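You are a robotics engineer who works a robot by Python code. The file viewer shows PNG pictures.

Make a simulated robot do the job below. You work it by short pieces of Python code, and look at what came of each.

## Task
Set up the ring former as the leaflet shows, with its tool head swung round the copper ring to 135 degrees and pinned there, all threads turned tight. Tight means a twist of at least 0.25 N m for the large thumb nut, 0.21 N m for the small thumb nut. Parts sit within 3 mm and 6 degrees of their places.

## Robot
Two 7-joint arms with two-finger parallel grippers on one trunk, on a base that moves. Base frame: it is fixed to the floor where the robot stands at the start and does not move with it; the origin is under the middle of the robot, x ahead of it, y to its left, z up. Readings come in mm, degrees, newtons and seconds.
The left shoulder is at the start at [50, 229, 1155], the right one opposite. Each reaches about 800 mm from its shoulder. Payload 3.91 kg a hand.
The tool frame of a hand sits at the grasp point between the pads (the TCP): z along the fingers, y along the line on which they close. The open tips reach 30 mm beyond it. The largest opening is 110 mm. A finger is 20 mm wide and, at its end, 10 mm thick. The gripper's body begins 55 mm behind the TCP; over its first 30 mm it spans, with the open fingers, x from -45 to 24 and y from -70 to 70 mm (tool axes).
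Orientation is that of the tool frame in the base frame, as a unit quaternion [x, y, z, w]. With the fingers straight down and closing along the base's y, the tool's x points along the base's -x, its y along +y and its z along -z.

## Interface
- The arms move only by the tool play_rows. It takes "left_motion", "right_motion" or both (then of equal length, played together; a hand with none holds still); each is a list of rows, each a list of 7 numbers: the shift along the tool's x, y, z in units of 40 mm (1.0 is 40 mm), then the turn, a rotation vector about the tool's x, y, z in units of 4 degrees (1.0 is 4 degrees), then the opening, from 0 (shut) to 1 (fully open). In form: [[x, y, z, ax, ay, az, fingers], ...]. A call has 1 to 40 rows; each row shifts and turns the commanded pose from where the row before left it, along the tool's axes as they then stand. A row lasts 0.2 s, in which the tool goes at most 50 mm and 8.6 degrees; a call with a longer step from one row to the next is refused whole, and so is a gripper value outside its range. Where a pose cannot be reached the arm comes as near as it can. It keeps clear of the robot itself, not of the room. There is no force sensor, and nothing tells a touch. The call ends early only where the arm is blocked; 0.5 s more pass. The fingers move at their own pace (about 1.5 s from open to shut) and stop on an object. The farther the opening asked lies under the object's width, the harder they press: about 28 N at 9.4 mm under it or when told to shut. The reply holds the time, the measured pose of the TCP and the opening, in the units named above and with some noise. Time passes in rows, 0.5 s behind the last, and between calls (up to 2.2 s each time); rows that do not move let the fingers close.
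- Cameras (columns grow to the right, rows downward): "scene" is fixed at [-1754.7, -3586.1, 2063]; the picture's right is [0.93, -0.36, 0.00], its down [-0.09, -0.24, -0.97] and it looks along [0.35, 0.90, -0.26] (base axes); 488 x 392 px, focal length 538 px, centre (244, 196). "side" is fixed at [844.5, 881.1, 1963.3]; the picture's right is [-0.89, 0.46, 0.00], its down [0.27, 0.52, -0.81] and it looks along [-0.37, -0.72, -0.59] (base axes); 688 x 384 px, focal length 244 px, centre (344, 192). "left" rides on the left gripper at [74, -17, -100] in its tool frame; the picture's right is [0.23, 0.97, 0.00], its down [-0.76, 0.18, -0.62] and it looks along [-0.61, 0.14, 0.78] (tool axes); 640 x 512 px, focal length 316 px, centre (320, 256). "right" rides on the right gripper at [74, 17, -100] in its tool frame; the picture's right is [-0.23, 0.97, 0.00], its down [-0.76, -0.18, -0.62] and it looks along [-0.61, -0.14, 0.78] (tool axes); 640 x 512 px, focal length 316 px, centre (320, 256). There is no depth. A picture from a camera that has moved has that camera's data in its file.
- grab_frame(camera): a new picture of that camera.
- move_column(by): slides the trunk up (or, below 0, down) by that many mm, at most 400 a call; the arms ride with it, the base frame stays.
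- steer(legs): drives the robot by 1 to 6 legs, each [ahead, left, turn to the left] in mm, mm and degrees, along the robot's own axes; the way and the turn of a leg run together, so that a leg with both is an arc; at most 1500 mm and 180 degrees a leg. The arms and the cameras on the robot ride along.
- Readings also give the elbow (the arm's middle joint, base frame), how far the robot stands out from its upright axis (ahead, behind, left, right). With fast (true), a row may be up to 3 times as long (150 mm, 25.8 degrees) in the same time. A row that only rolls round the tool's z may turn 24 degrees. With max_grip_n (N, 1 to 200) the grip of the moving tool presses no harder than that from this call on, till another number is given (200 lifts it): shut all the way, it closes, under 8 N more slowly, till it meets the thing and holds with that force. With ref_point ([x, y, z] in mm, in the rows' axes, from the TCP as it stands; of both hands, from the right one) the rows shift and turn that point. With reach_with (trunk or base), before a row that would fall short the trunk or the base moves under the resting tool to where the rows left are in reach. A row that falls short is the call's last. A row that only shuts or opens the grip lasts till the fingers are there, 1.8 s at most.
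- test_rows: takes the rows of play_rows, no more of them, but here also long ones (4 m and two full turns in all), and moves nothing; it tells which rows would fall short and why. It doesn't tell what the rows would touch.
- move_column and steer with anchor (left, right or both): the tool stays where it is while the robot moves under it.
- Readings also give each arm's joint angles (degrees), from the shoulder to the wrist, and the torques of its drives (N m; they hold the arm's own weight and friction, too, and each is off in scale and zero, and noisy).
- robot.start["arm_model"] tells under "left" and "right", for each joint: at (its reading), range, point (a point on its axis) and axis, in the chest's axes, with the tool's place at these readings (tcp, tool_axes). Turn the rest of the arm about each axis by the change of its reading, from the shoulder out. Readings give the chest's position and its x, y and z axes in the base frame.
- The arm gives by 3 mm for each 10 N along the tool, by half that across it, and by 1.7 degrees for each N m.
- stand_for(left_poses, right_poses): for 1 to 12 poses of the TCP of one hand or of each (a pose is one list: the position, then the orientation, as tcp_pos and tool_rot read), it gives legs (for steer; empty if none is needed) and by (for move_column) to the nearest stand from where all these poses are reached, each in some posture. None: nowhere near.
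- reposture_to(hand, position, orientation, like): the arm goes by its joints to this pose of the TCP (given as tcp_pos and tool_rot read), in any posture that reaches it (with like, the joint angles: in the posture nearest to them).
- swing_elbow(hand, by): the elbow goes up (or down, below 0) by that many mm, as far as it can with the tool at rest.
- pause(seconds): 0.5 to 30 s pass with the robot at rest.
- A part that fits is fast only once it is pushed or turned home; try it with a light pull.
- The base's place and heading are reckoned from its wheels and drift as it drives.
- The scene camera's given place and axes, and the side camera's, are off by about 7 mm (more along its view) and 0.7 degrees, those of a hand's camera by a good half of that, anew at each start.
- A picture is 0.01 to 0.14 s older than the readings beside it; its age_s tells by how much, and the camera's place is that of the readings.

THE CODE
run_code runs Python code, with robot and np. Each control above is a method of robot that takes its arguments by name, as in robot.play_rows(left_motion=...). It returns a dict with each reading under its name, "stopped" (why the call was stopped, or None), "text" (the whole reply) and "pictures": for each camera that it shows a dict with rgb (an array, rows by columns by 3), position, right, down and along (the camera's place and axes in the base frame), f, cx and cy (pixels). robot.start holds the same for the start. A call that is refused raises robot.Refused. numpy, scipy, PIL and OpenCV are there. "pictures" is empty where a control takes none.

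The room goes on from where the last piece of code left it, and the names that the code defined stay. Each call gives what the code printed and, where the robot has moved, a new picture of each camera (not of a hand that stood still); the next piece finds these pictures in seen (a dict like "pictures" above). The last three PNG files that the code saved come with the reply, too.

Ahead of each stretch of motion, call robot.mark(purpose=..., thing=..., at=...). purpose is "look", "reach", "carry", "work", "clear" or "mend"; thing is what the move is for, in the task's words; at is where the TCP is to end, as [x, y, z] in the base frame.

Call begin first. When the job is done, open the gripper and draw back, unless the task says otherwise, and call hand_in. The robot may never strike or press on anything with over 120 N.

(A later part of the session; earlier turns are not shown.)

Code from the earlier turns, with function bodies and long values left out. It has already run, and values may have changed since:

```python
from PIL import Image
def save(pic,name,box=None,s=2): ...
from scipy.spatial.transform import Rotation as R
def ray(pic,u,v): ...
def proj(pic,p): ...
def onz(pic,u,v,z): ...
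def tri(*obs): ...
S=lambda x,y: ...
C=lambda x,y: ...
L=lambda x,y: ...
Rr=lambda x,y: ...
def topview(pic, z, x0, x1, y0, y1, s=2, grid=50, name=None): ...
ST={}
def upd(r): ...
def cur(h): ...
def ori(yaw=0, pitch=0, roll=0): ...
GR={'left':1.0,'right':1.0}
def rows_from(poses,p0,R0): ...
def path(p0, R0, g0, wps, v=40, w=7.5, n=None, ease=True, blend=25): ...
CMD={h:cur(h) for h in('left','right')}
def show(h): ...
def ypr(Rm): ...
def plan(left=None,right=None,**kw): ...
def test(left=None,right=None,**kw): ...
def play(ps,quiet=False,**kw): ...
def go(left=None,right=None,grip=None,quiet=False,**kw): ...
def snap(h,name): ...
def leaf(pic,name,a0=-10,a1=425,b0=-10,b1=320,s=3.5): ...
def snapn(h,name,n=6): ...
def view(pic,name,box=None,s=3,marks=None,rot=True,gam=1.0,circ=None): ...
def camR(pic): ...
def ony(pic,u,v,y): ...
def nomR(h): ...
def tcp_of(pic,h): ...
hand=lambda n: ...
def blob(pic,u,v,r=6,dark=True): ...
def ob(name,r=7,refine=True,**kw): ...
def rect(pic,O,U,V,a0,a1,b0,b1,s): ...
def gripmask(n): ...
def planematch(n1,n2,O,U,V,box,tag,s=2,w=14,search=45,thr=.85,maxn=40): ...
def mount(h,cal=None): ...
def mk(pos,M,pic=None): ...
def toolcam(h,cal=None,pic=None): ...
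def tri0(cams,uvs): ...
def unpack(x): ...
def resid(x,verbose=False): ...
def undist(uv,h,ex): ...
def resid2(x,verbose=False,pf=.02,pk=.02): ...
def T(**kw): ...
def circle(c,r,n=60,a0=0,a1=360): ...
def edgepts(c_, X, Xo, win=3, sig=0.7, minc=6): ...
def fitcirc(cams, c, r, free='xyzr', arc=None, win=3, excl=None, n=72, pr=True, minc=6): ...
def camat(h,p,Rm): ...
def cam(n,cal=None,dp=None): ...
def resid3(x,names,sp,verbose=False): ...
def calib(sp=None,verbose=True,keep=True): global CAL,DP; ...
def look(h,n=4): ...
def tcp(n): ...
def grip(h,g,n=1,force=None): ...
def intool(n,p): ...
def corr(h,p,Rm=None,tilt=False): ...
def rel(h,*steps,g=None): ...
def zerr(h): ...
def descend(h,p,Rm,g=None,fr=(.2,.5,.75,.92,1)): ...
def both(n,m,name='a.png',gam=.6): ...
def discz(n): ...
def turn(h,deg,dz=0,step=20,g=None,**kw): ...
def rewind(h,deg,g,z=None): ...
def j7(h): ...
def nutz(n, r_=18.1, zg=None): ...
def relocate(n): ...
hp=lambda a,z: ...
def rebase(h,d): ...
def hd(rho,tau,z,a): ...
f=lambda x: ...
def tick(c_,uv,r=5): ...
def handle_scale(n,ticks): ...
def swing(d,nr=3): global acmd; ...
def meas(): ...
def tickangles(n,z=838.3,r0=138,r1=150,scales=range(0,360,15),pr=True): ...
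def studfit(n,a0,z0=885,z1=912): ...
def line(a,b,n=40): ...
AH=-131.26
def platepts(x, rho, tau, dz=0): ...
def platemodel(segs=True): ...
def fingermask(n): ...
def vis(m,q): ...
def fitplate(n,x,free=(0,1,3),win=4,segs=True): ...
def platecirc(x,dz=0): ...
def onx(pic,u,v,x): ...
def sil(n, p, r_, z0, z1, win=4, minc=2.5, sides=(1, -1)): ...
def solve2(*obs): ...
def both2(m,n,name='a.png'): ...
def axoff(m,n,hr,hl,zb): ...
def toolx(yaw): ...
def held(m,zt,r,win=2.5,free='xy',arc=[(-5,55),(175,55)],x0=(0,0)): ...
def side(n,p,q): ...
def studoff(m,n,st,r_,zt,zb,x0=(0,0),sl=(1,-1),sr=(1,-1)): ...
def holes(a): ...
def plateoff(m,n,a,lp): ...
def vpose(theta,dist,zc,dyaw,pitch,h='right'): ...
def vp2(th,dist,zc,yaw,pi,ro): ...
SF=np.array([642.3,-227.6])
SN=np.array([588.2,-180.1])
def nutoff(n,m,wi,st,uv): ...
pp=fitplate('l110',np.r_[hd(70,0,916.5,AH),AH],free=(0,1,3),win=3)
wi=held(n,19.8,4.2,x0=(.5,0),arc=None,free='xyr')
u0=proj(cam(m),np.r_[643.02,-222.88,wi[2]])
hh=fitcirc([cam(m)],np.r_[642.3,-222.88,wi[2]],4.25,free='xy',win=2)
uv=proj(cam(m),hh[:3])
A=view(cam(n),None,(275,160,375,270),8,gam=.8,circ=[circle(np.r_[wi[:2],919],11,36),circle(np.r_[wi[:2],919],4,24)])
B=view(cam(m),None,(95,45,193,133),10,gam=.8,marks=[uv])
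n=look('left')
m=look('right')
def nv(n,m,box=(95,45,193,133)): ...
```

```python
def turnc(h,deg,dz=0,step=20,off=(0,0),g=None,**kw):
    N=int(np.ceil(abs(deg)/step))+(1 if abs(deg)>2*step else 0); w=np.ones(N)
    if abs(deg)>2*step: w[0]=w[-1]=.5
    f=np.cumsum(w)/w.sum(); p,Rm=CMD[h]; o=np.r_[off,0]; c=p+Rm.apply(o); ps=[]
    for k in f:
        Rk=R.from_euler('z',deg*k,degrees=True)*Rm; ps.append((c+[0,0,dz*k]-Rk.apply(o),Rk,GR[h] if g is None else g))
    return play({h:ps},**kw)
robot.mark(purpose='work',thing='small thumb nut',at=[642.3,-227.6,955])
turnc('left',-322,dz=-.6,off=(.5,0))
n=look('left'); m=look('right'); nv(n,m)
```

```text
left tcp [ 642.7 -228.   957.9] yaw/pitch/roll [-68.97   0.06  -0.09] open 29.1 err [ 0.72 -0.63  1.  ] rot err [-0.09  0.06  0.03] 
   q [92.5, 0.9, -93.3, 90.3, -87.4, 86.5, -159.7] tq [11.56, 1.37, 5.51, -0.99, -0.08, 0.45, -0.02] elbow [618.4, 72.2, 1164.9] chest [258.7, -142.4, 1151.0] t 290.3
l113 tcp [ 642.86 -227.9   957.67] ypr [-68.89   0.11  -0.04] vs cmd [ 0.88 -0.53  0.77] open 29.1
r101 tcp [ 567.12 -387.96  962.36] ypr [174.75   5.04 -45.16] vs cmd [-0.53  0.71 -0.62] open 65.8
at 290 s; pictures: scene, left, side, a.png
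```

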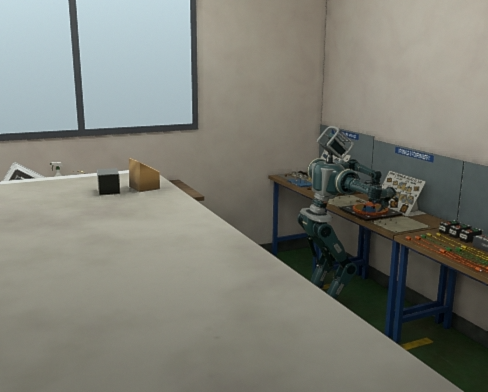

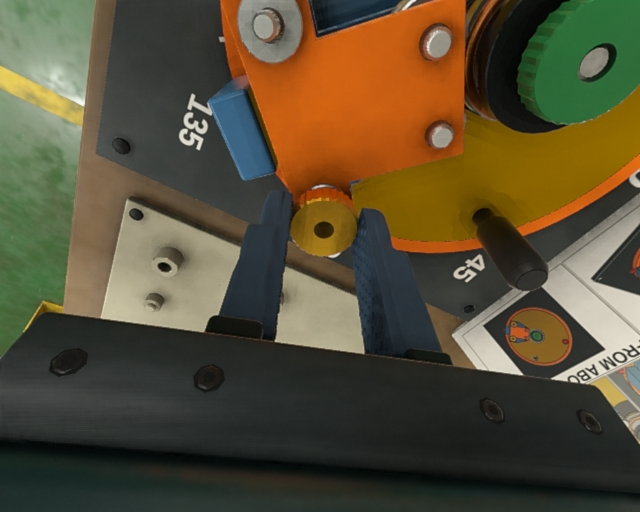

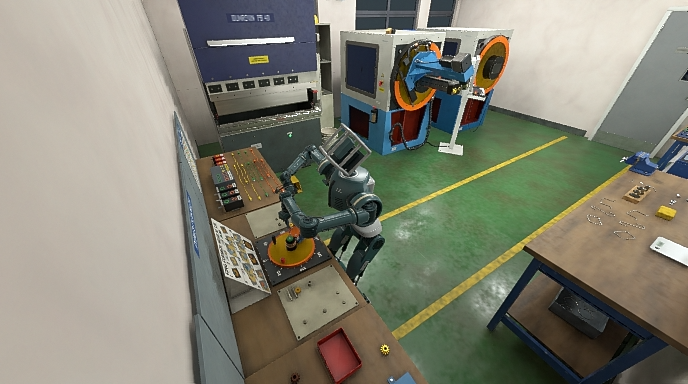

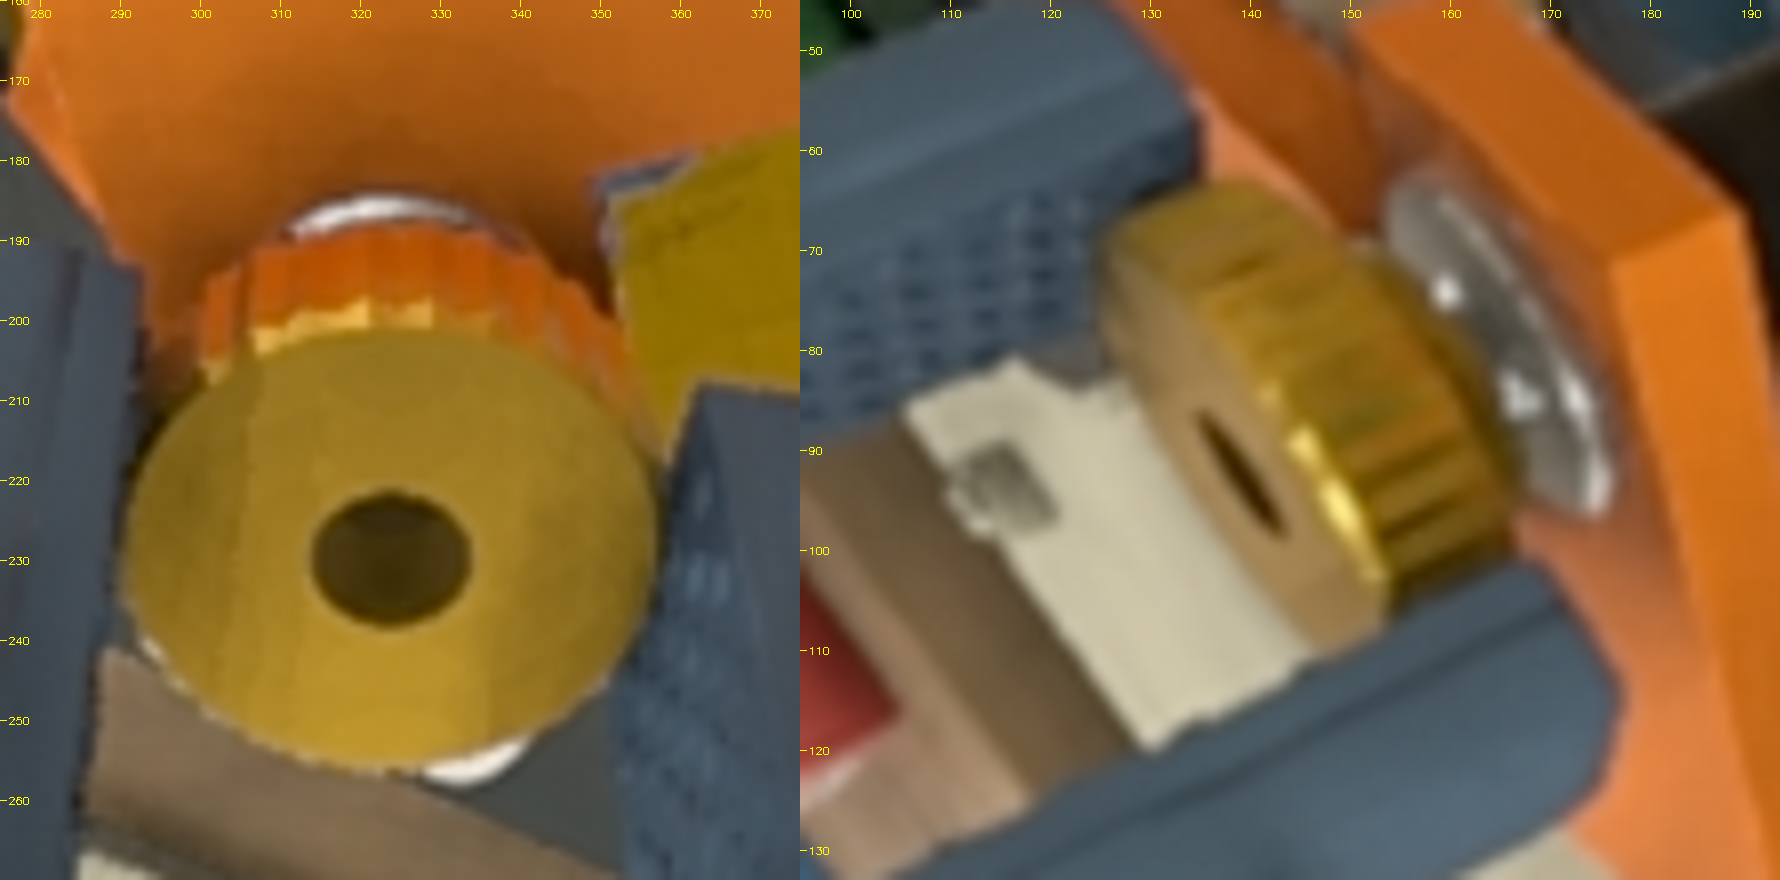

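```python
def nutz(m,st,z0):
    x=fitcirc([cam(m)],np.r_[st,z0],4.25,free='xz',win=2.5,pr=False); return x[:3]
def platez(m,st):
    return fitcirc([cam(m)],np.r_[st,918.8],11,free='xz',arc=[(0,100)],win=2.5)
platez('r97',SF)
for k,z in [('r98',953),('r99',949),('r100',939),('r101',938)]: print(k,nutz(k,SF,z))
def regrip(h,deg,z,g=.35,off=(0,0),force=None):
    p,Rm=CMD[h]; c=p+Rm.apply(np.r_[off,0])
    play({h:[(p,Rm,g)]},quiet=True)
    N=int(np.ceil(deg/23))+1; w=np.ones(N); w[0]=w[-1]=.5; f=np.cumsum(w)/w.sum()
    ps=[(p+(np.r_[c[:2],z]-p)*k,R.from_euler('z',deg*k,degrees=True)*Rm,g) for k in f]
    play({h:ps},quiet=True)
    grip(h,0,force=force)
regrip('left',324,958.3,off=(.5,0))
n=look('left'); m=look('right'); nv(n,m); print(nutz(m,SF,938)); wi=held(n,19.8,4.2,x0=(0,0),arc=None,free='xyr')
```

```text
circle [ 642.05 -227.6   918.95] d 22.00 n 32 in 26 mad 0.14
r98 [ 642.79 -227.6   953.72]
r99 [ 642.19 -227.6   949.57]
r100 [ 641.87 -227.6   940.08]
r101 [ 641.8  -227.6   938.98]
left tcp [ 642.  -227.5  958.7] yaw/pitch/roll [-105.27   -0.02    0.16] open 29.0 err [ 0.2 -0.6  0.4] rot err [-0.02 -0.16 -0.27] 
   q [103.5, -0.9, -104.6, 90.4, -76.2, 75.4, 162.8] tq [12.45, 1.35, 6.34, -2.54, 0.03, 0.15, -0.03] elbow [611.2, 64.4, 1219.3] chest [259.1, -142.0, 1151.6] t 295.4
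l114 tcp [ 642.38 -227.44  957.94] ypr [-105.08    0.05    0.13] vs cmd [ 0.58 -0.54 -0.36] open 29.0
r102 tcp [ 567.31 -387.77  962.32] ypr [174.75   5.05 -45.14] vs cmd [-0.33  0.9  -0.67] open 65.8
[ 641.78 -227.6   938.96]
   circle [ 642.57 -227.04  938.14] d 8.50 n 72 in 72 mad 0.05
   in tool [ 0.45  0.03 19.8 ]
at 295 s; pictures: scene, left, side, a.png
```

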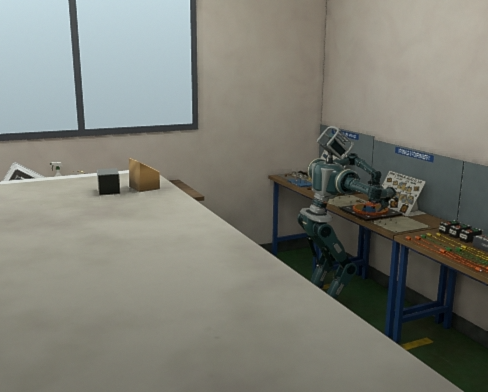

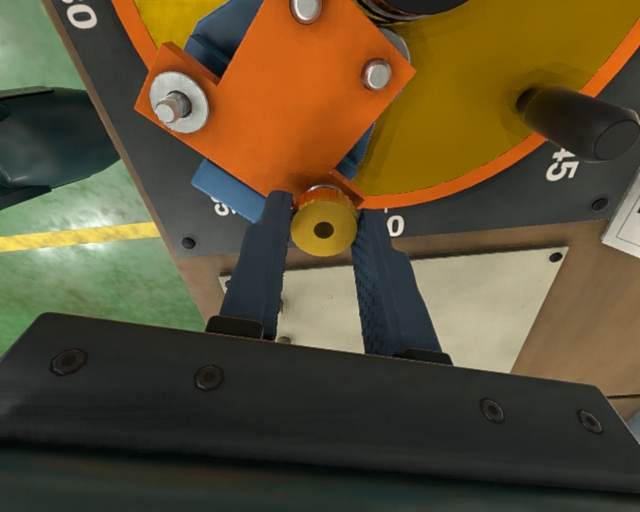

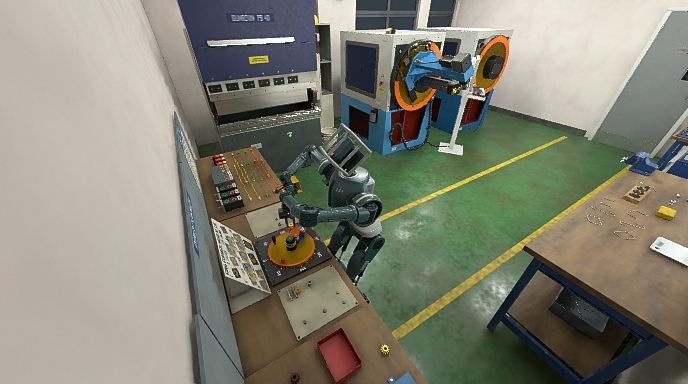

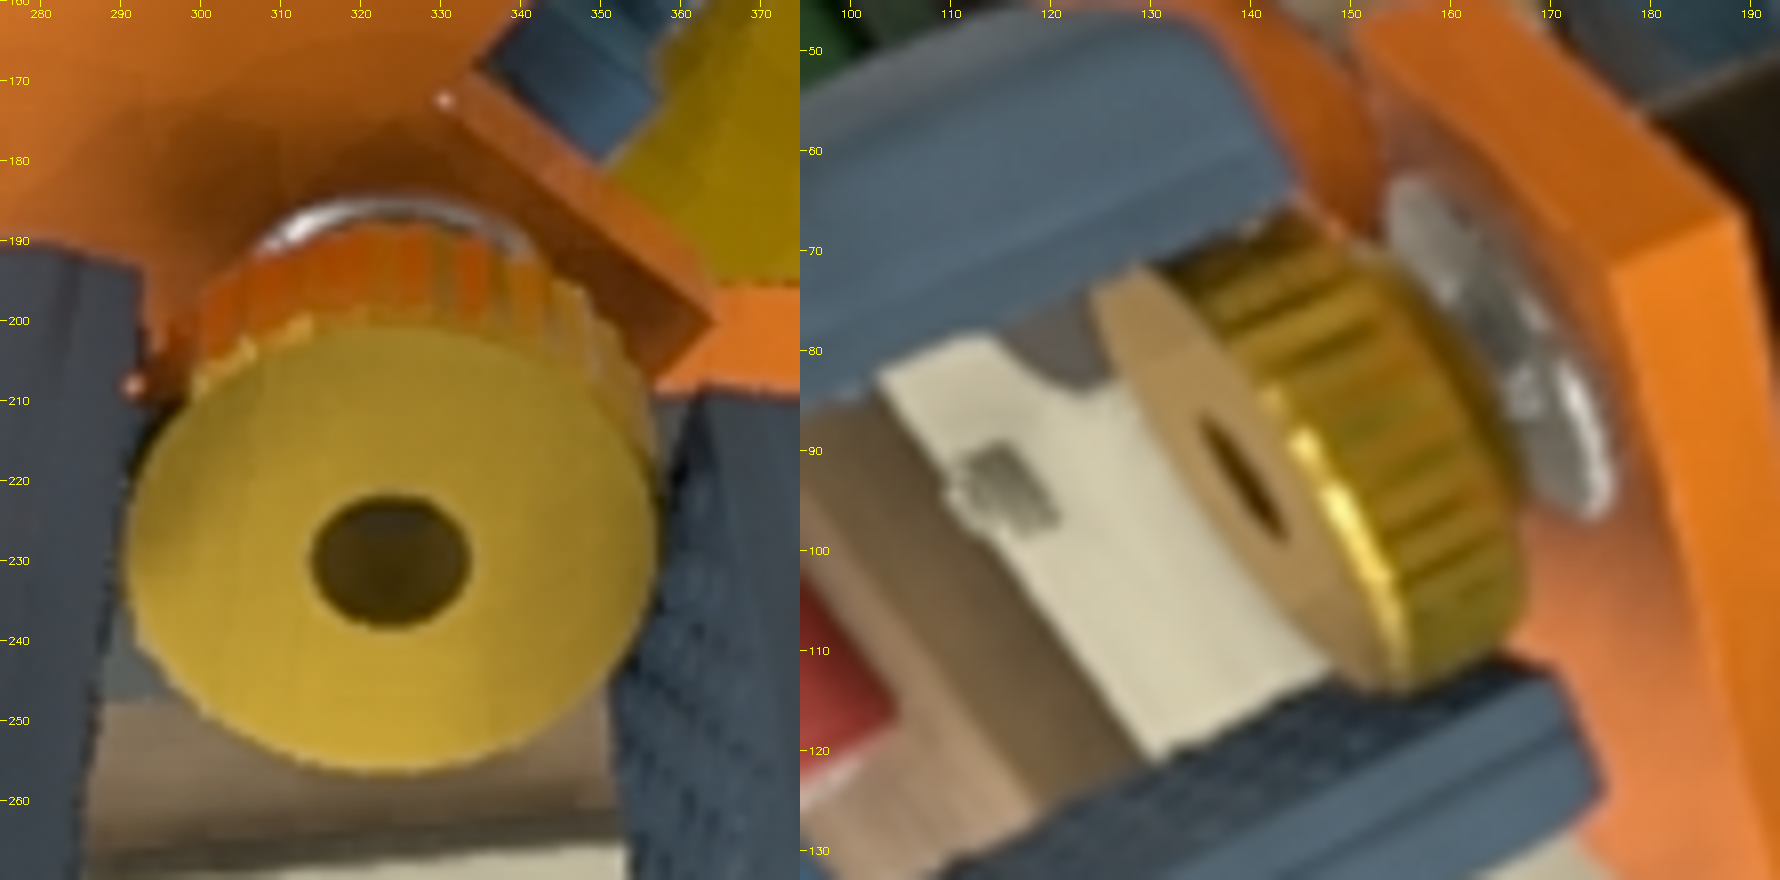

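```python
turnc('left',-324,dz=-1.3,off=(.4,0))
m=look('right'); print(nutz(m,SF,938))
if abs(ST['left_joint torques'][6])<.15:
    regrip('left',324,957.2,off=(.4,0))
    turnc('left',-324,dz=-1.3,off=(.3,0))
n=look('left'); m=look('right'); nv(n,m); print(nutz(m,SF,936.7)); wi=held(n,19.8,4.2,x0=(0,0),arc=None,free='xyr')
```

```text
left tcp [ 642.4 -228.8  958. ] yaw/pitch/roll [-68.97   0.03   0.16] open 28.8 err [ 0.35 -1.91  1.  ] rot err [ 0.03 -0.16  0.03] 
   q [92.5, 0.8, -93.4, 90.3, -87.6, 86.6, -159.6] tq [11.82, 0.27, 5.92, -0.84, 0.03, 0.14, -0.02] elbow [619.7, 72.3, 1161.2] chest [259.0, -142.0, 1151.6] t 299.4
r103 tcp [ 567.21 -387.77  962.35] ypr [174.75   5.04 -45.14] vs cmd [-0.43  0.9  -0.63] open 65.8
[ 641.85 -227.6   937.84]
left tcp [ 641.3 -227.3  955.9] yaw/pitch/roll [-105.11   -0.      0.  ] open 28.3 err [-0.6  -0.79 -1.3 ] rot err [-0.   -0.   -0.11] 
   q [102.6, -0.8, -104.3, 90.3, -77.0, 75.8, 162.8] tq [13.22, 1.53, 6.47, -1.7, -0.02, 0.01, 0.07] elbow [612.0, 63.2, 1215.3] chest [258.8, -142.3, 1152.9] t 304.2
left tcp [ 643.  -228.8  953.8] yaw/pitch/roll [-68.81   0.03   0.16] open 28.3 err [ 0.91 -2.3  -2.1 ] rot err [ 0.03 -0.16  0.19] 
   q [92.3, 0.8, -93.7, 90.3, -87.7, 86.3, -159.4] tq [12.65, 0.56, 6.8, -0.85, 0.01, 0.12, -0.02] elbow [621.3, 69.5, 1163.0] chest [258.9, -142.4, 1152.9] t 308.2
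l115 tcp [ 642.63 -228.35  954.39] ypr [-69.     0.05   0.05] vs cmd [ 0.54 -1.85 -1.51] open 28.3
r104 tcp [ 567.31 -387.77  962.32] ypr [174.75   5.05 -45.14] vs cmd [-0.33  0.9  -0.66] open 65.8
[ 641.77 -227.6   936.72]
   circle [ 642.93 -228.66  934.59] d 8.63 n 72 in 72 mad 0.05
   in tool [-0.38  0.15 19.8 ]
at 308 s; pictures: scene, left, side, a.png
```

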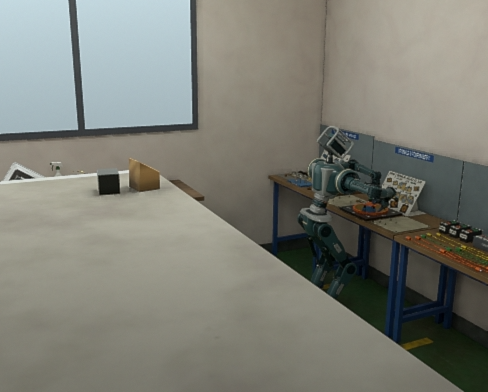

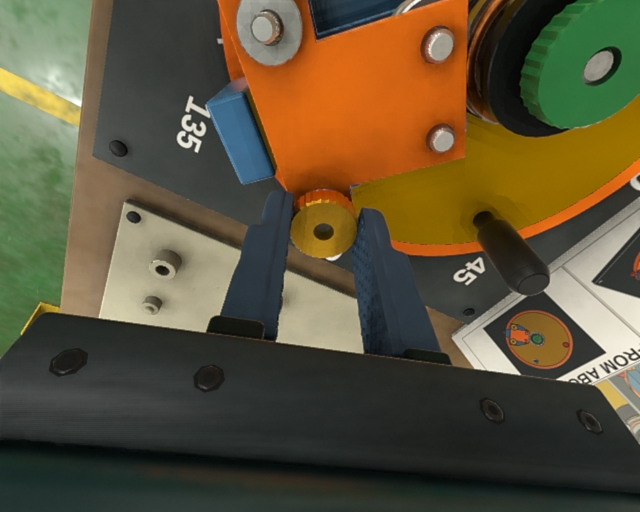

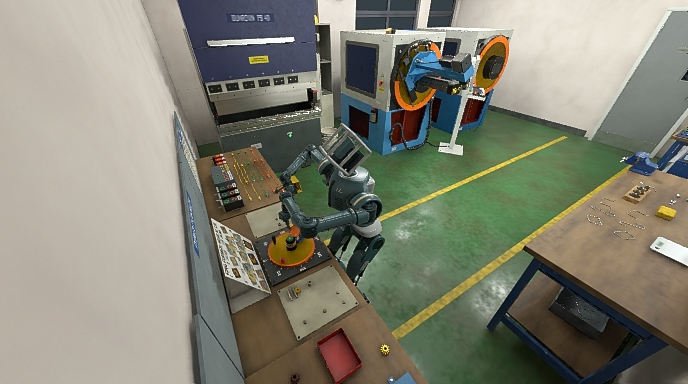

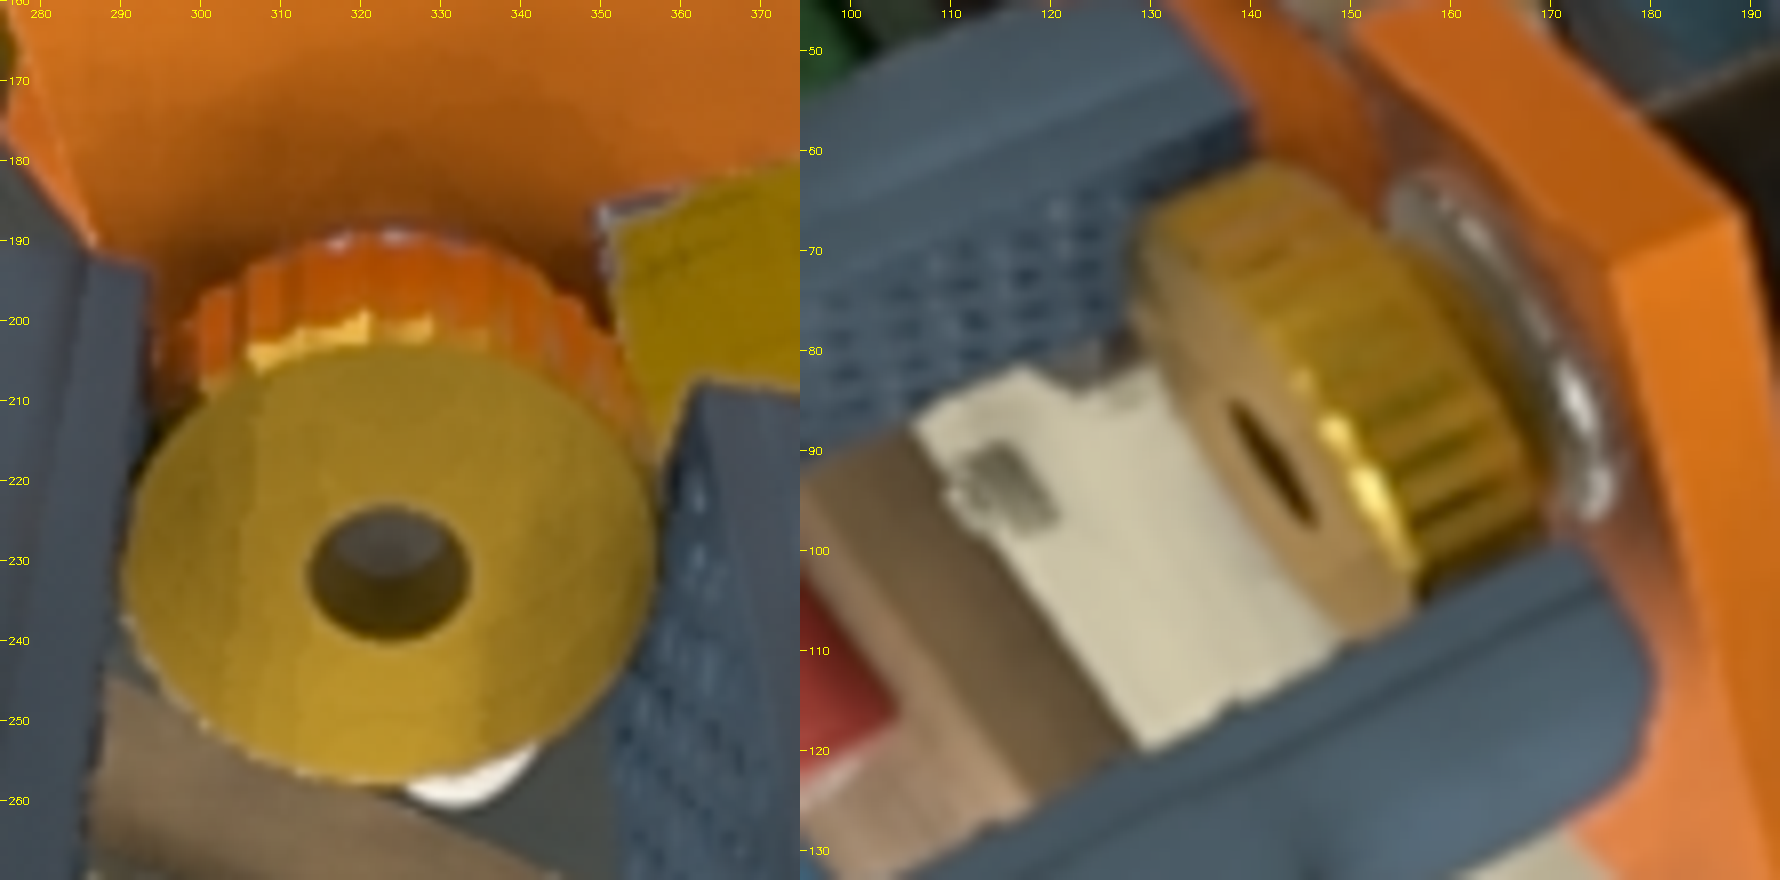

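```python
regrip('left',324,956.8,off=(.3,0),force=14)
turnc('left',-324,dz=-1.2,off=(.2,0))
n=look('left'); m=look('right'); nv(n,m); print(nutz(m,SF,935.6)); wi=held(n,19.8,4.2,x0=(0,0),arc=None,free='xyr')
```

```text
left tcp [ 641.8 -227.3  957.1] yaw/pitch/roll [-104.95   -0.18    0.14] open 28.6 err [-0.18 -1.08  0.3 ] rot err [ 0.14 -0.18  0.05] 
   q [102.8, -0.8, -104.1, 90.4, -77.0, 76.0, 163.0] tq [12.87, 1.34, 6.37, -1.72, 0.0, 0.1, 0.09] elbow [612.6, 67.3, 1213.2] chest [258.8, -142.2, 1149.7] t 313.0
left tcp [ 642.4 -228.6  956.1] yaw/pitch/roll [-69.13  -0.16   0.03] open 28.8 err [ 0.3  -2.38  0.5 ] rot err [ 0.16  0.03 -0.13] 
   q [92.4, 0.7, -93.4, 90.2, -87.7, 86.7, -159.7] tq [12.91, 0.56, 7.04, -1.55, -0.16, 0.1, -0.01] elbow [616.8, 69.8, 1159.6] chest [258.9, -142.3, 1149.7] t 317.0
l116 tcp [ 642.45 -227.92  955.54] ypr [-69.18  -0.18   0.09] vs cmd [ 0.34 -1.7  -0.06] open 28.8
r105 tcp [ 567.31 -387.77  962.36] ypr [174.75   5.04 -45.14] vs cmd [-0.33  0.9  -0.63] open 65.8
[ 641.97 -227.6   935.62]
   circle [ 642.35 -227.6   935.74] d 8.57 n 72 in 72 mad 0.06
   in tool [ 0.28 -0.01 19.8 ]
at 317 s; pictures: scene, side, a.png
```

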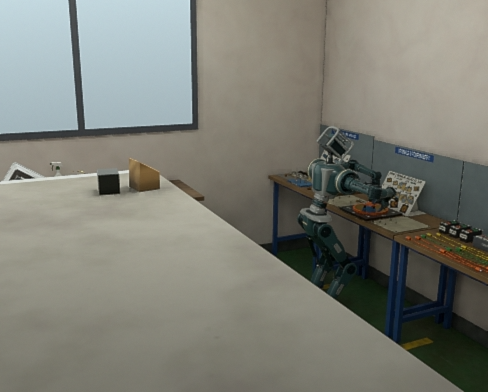

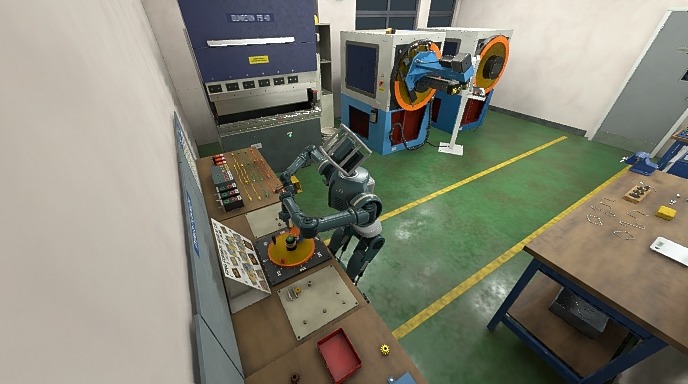

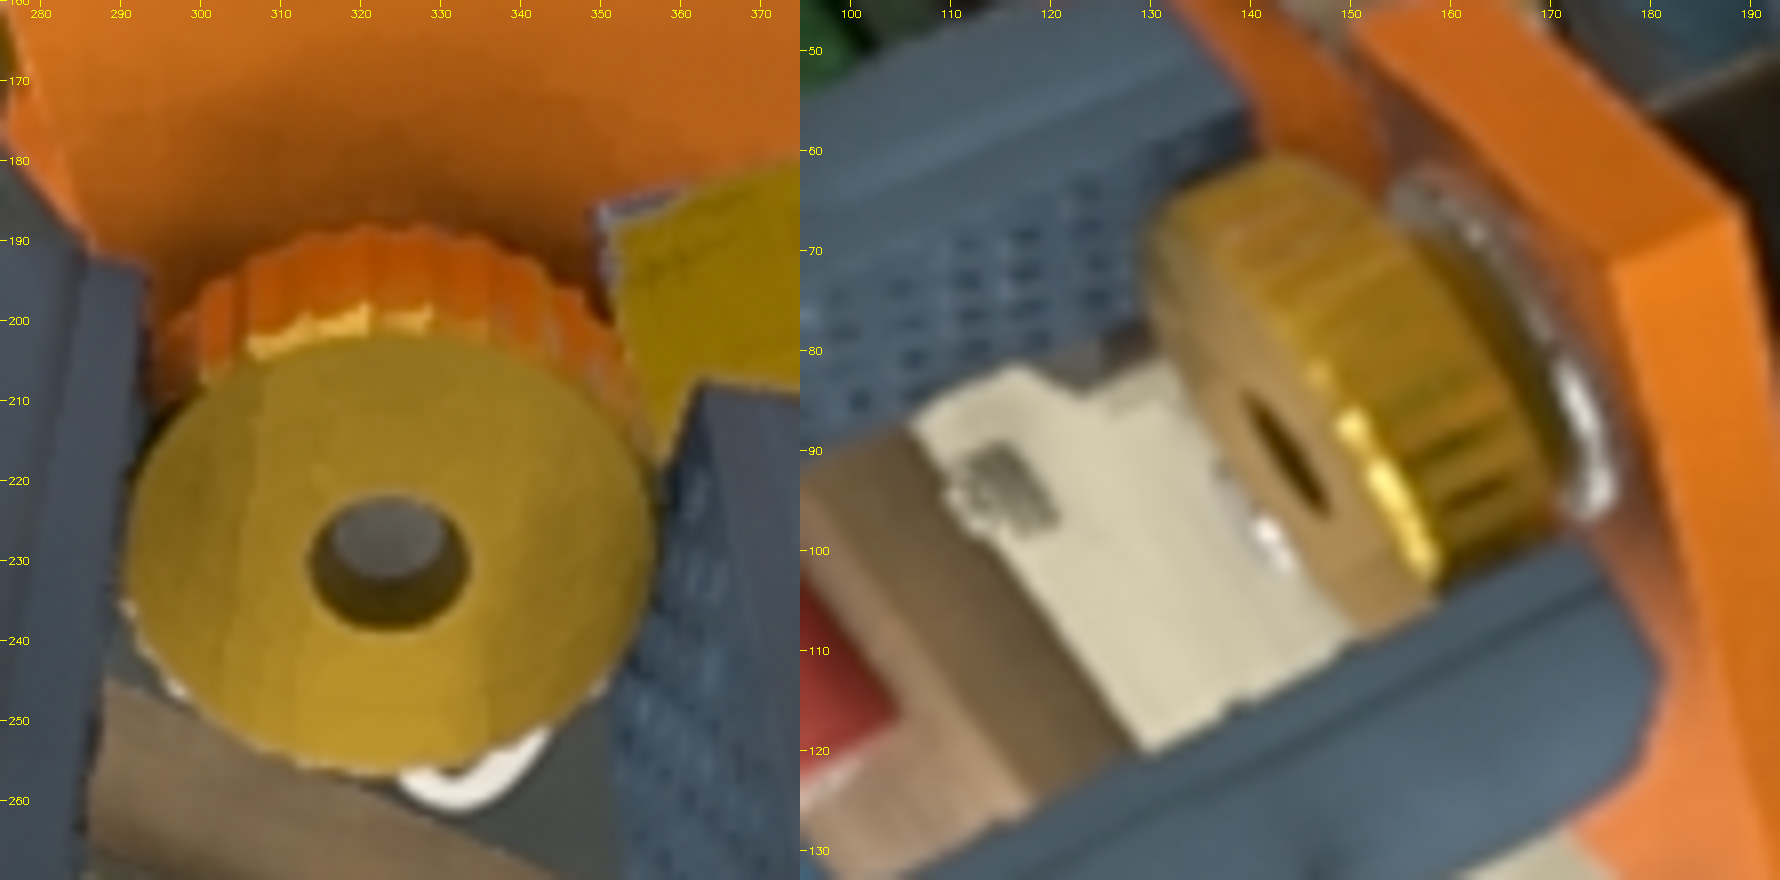

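```python
regrip('left',324,955.7,off=(.2,0),force=14)
tot=0
def tq7(): return ST['left_joint torques'][6]
def lag(): return (ypr(cur('left')[1])[0]-ypr(CMD['left'][1])[0]+180)%360-180
for d in (110,35,35,35,35,35):
    turnc('left',-d,dz=-d/360*1.25,off=(.2,0),quiet=True); tot+=d
    print(tot,'tq',tq7(),'lag %.2f'%lag(),'zerr %.1f'%zerr('left'),'open',ST['left_opening'],j7('left'))
    if tq7()<-.1: break
n=look('left'); m=look('right'); nv(n,m); print(nutz(m,SF,935))
```

```text
left tcp [ 643.2 -228.   954.8] yaw/pitch/roll [-104.95   -0.      0.  ] open 29.2 err [ 1.17 -1.97 -0.9 ] rot err [-0.   -0.    0.05] 
   q [101.0, -0.5, -103.1, 90.2, -78.7, 77.0, 163.2] tq [13.42, 1.3, 6.56, -2.27, -0.38, -0.13, 0.06] elbow [614.3, 66.8, 1206.9] chest [258.7, -141.9, 1153.4] t 321.8
110 tq -0.04 lag -0.02 zerr -0.9 open 28.9 (53.9, -0.04)
145 tq -0.11 lag -0.05 zerr -0.9 open 28.9 (19.1, -0.11)
l117 tcp [ 642.68 -227.54  954.21] ypr [109.96   0.13  -0.  ] vs cmd [ 0.66 -1.89 -0.99] open 28.9
r106 tcp [ 567.25 -387.83  962.36] ypr [174.75   5.04 -45.15] vs cmd [-0.39  0.84 -0.63] open 65.8
[ 641.97 -227.6   935.12]
at 324 s; pictures: scene, left, side, a.png
```

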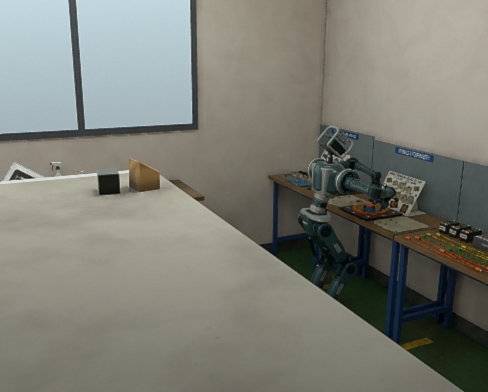

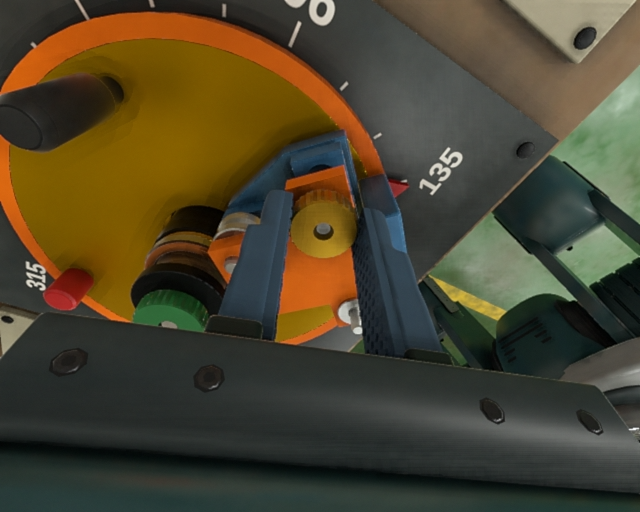

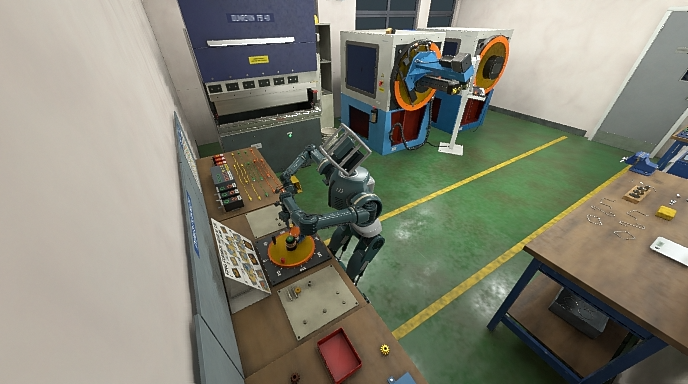

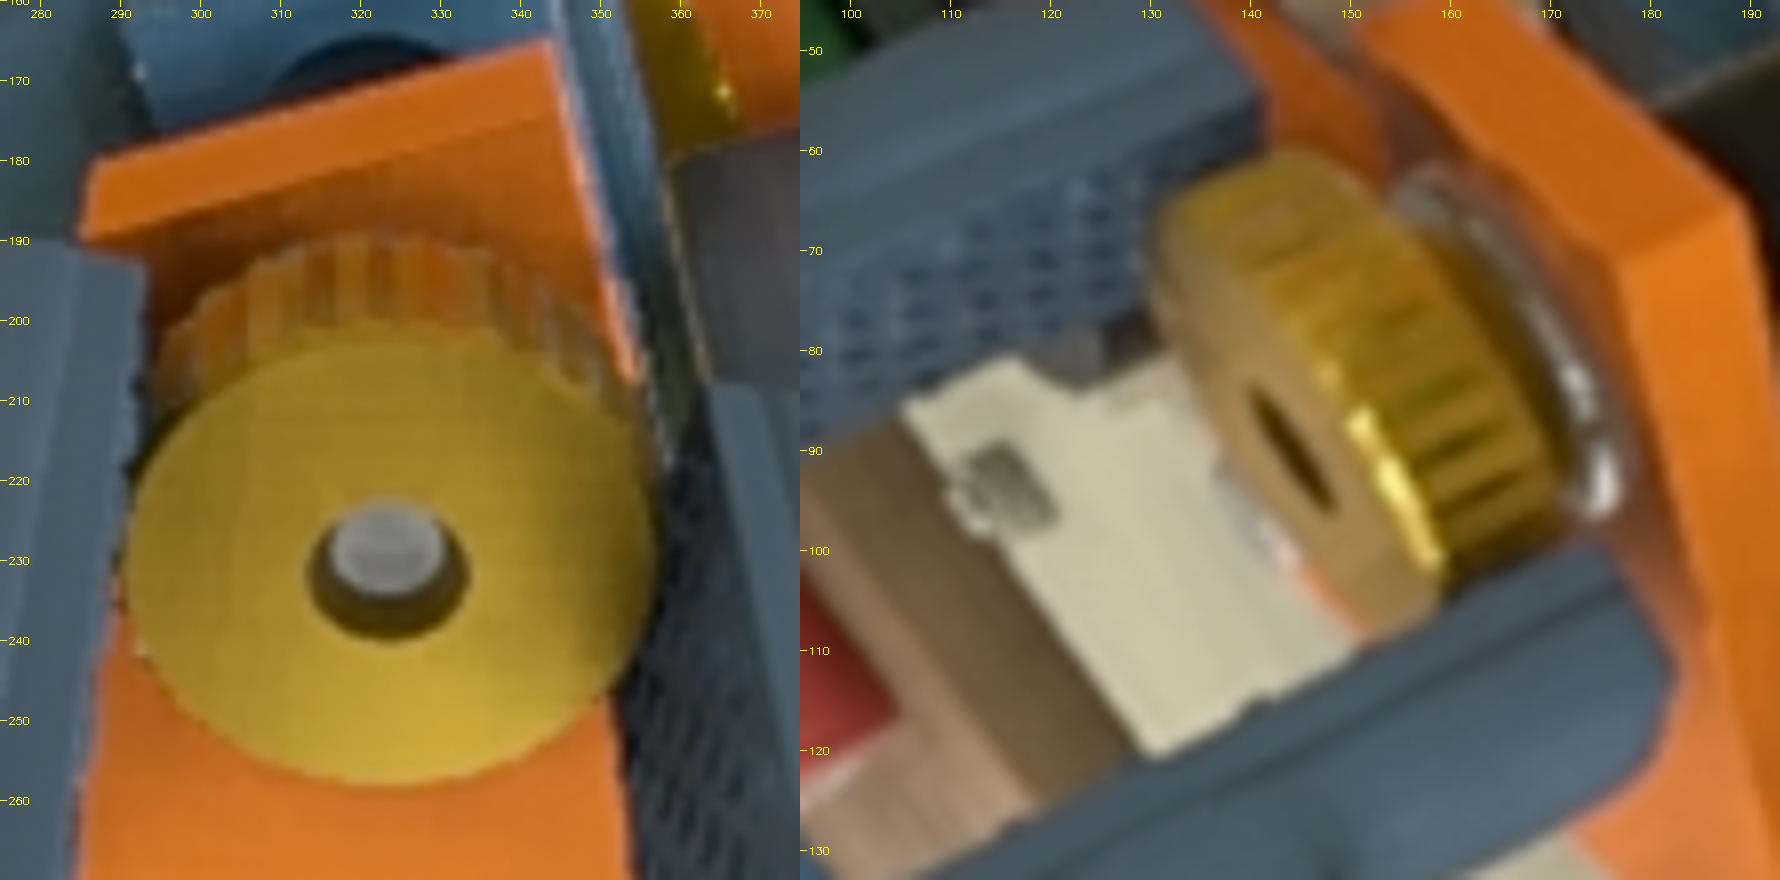

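```python
for i in range(8):
    turnc('left',-10,dz=0,off=(.2,0),quiet=True,max_grip_n=25); tot+=10
    print(tot,'tq',tq7(),'lag %.2f'%lag(),'zerr %.1f'%zerr('left'),'open',ST['left_opening'],j7('left'))
    if tq7()<-.4: break
n=look('left'); m=look('right'); nv(n,m); print(nutz(m,SF,935))
```

```text
155 tq -0.19 lag 0.23 zerr -2.0 open 29.0 (9.4, -0.19)
165 tq -0.26 lag 0.32 zerr -2.0 open 29.4 (-0.7, -0.26)
175 tq -0.12 lag 0.34 zerr -2.0 open 29.2 (-10.8, -0.12)
185 tq -0.28 lag 0.37 zerr -2.0 open 28.8 (-20.4, -0.28)
195 tq -0.33 lag 0.51 zerr -2.3 open 29.2 (-30.4, -0.33)
205 tq -0.25 lag 0.41 zerr -2.2 open 29.4 (-40.4, -0.25)
215 tq -0.09 lag -0.12 zerr -2.2 open 28.9 (-50.9, -0.09)
225 tq -0.39 lag 0.60 zerr -2.2 open 28.9 (-60.3, -0.39)
l118 tcp [ 643.82 -227.03  953.51] ypr [30.59  0.03  0.1 ] vs cmd [ 1.56 -1.29 -1.69] open 28.9
r107 tcp [ 567.35 -387.77  962.32] ypr [174.75   5.05 -45.14] vs cmd [-0.29  0.9  -0.67] open 65.8
[ 642.31 -227.6   935.11]
at 329 s; pictures: scene, left, side, a.png
```

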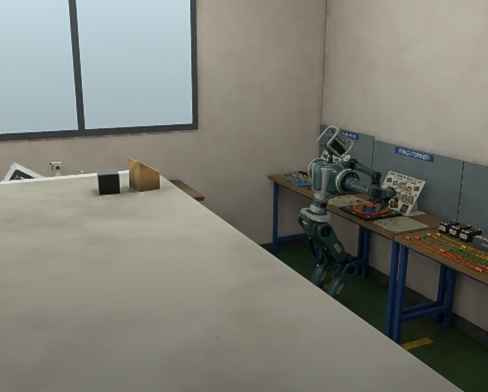

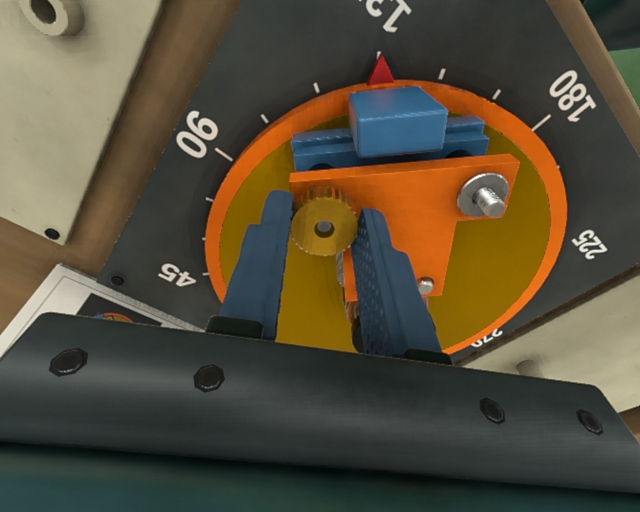

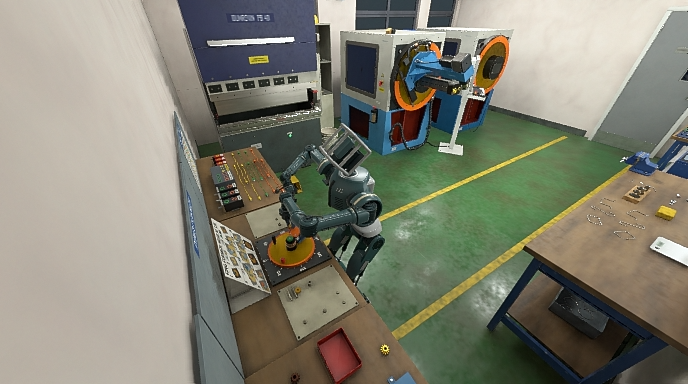

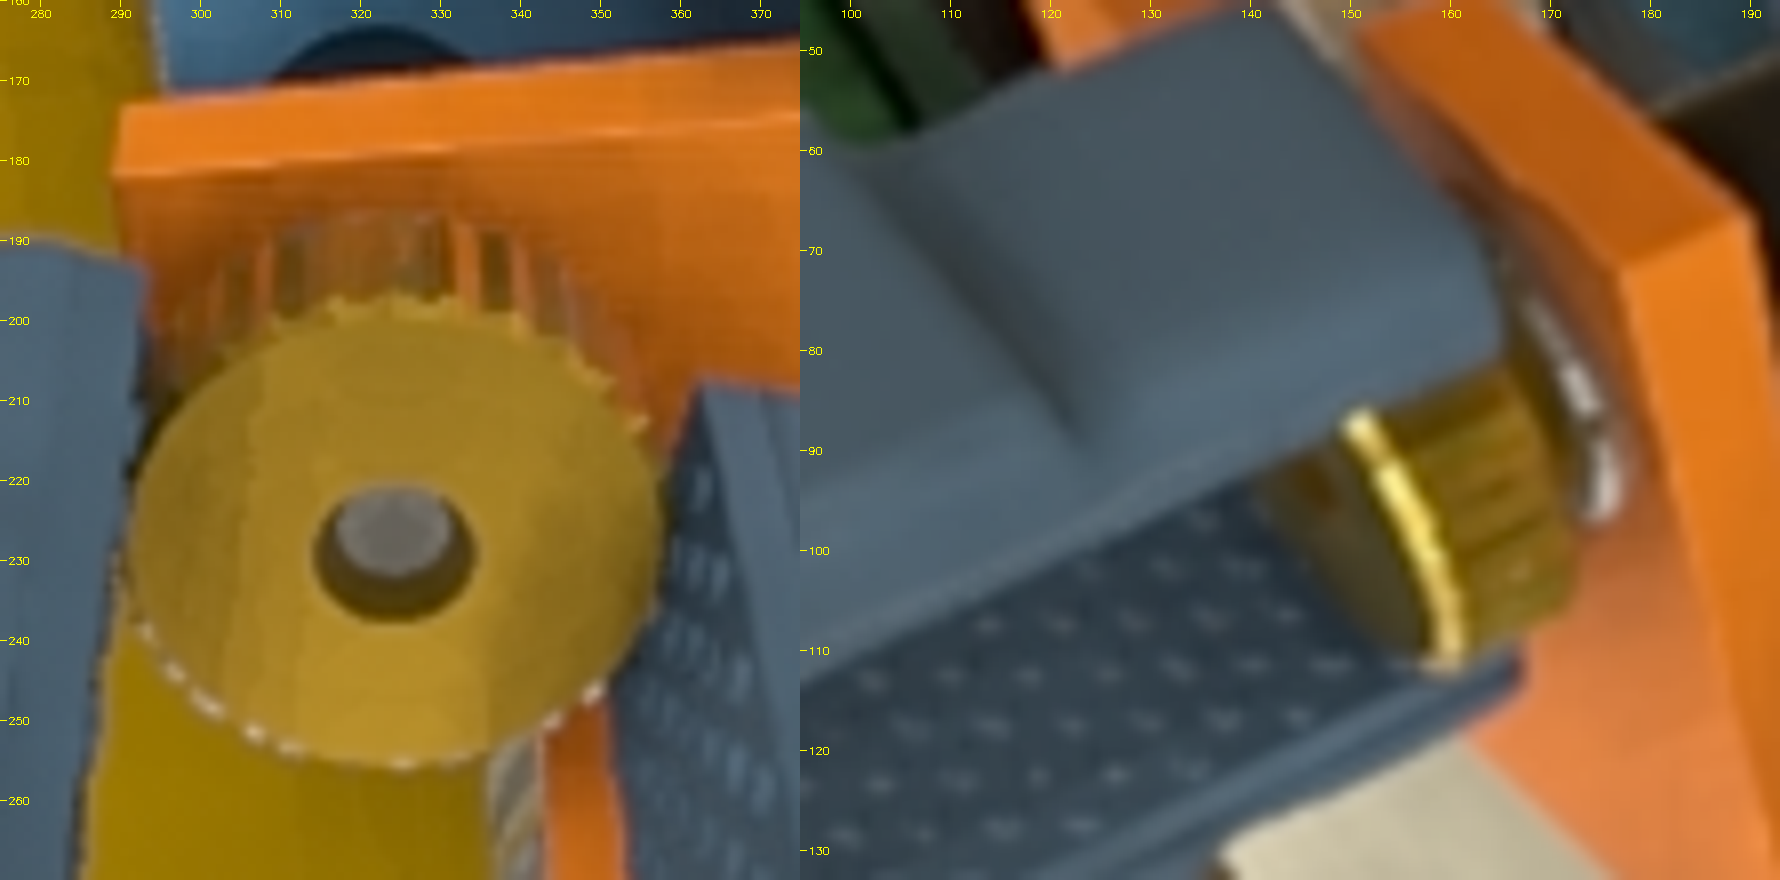

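```python
for i in range(2):
    turnc('left',-5,dz=0,off=(.2,0),quiet=True,max_grip_n=200); tot+=5
    tq=[robot.grab_frame(camera='left') for k in range(0)]
    print(tot,'tq',tq7(),'lag %.2f'%lag(),'zerr %.1f'%zerr('left'),'open',ST['left_opening'],ST['left_joint torques'])
    if tq7()<-.42: break
n=look('left'); m=look('right'); nv(n,m)
```

```text
230 tq -0.3 lag 0.29 zerr -2.2 open 28.8 [12.7, -0.01, 6.62, -0.79, 0.07, 0.18, -0.3]
235 tq -0.28 lag 0.62 zerr -1.5 open 29.0 [12.52, 0.03, 6.56, -0.99, 0.04, 0.17, -0.28]
l119 tcp [ 644.46 -227.16  953.45] ypr [20.47 -0.02 -0.01] vs cmd [ 2.18 -1.39 -1.75] open 29.0
r108 tcp [ 567.31 -387.77  962.32] ypr [174.75   5.05 -45.14] vs cmd [-0.33  0.9  -0.66] open 65.8
at 330 s; pictures: scene, left, side, a.png
```

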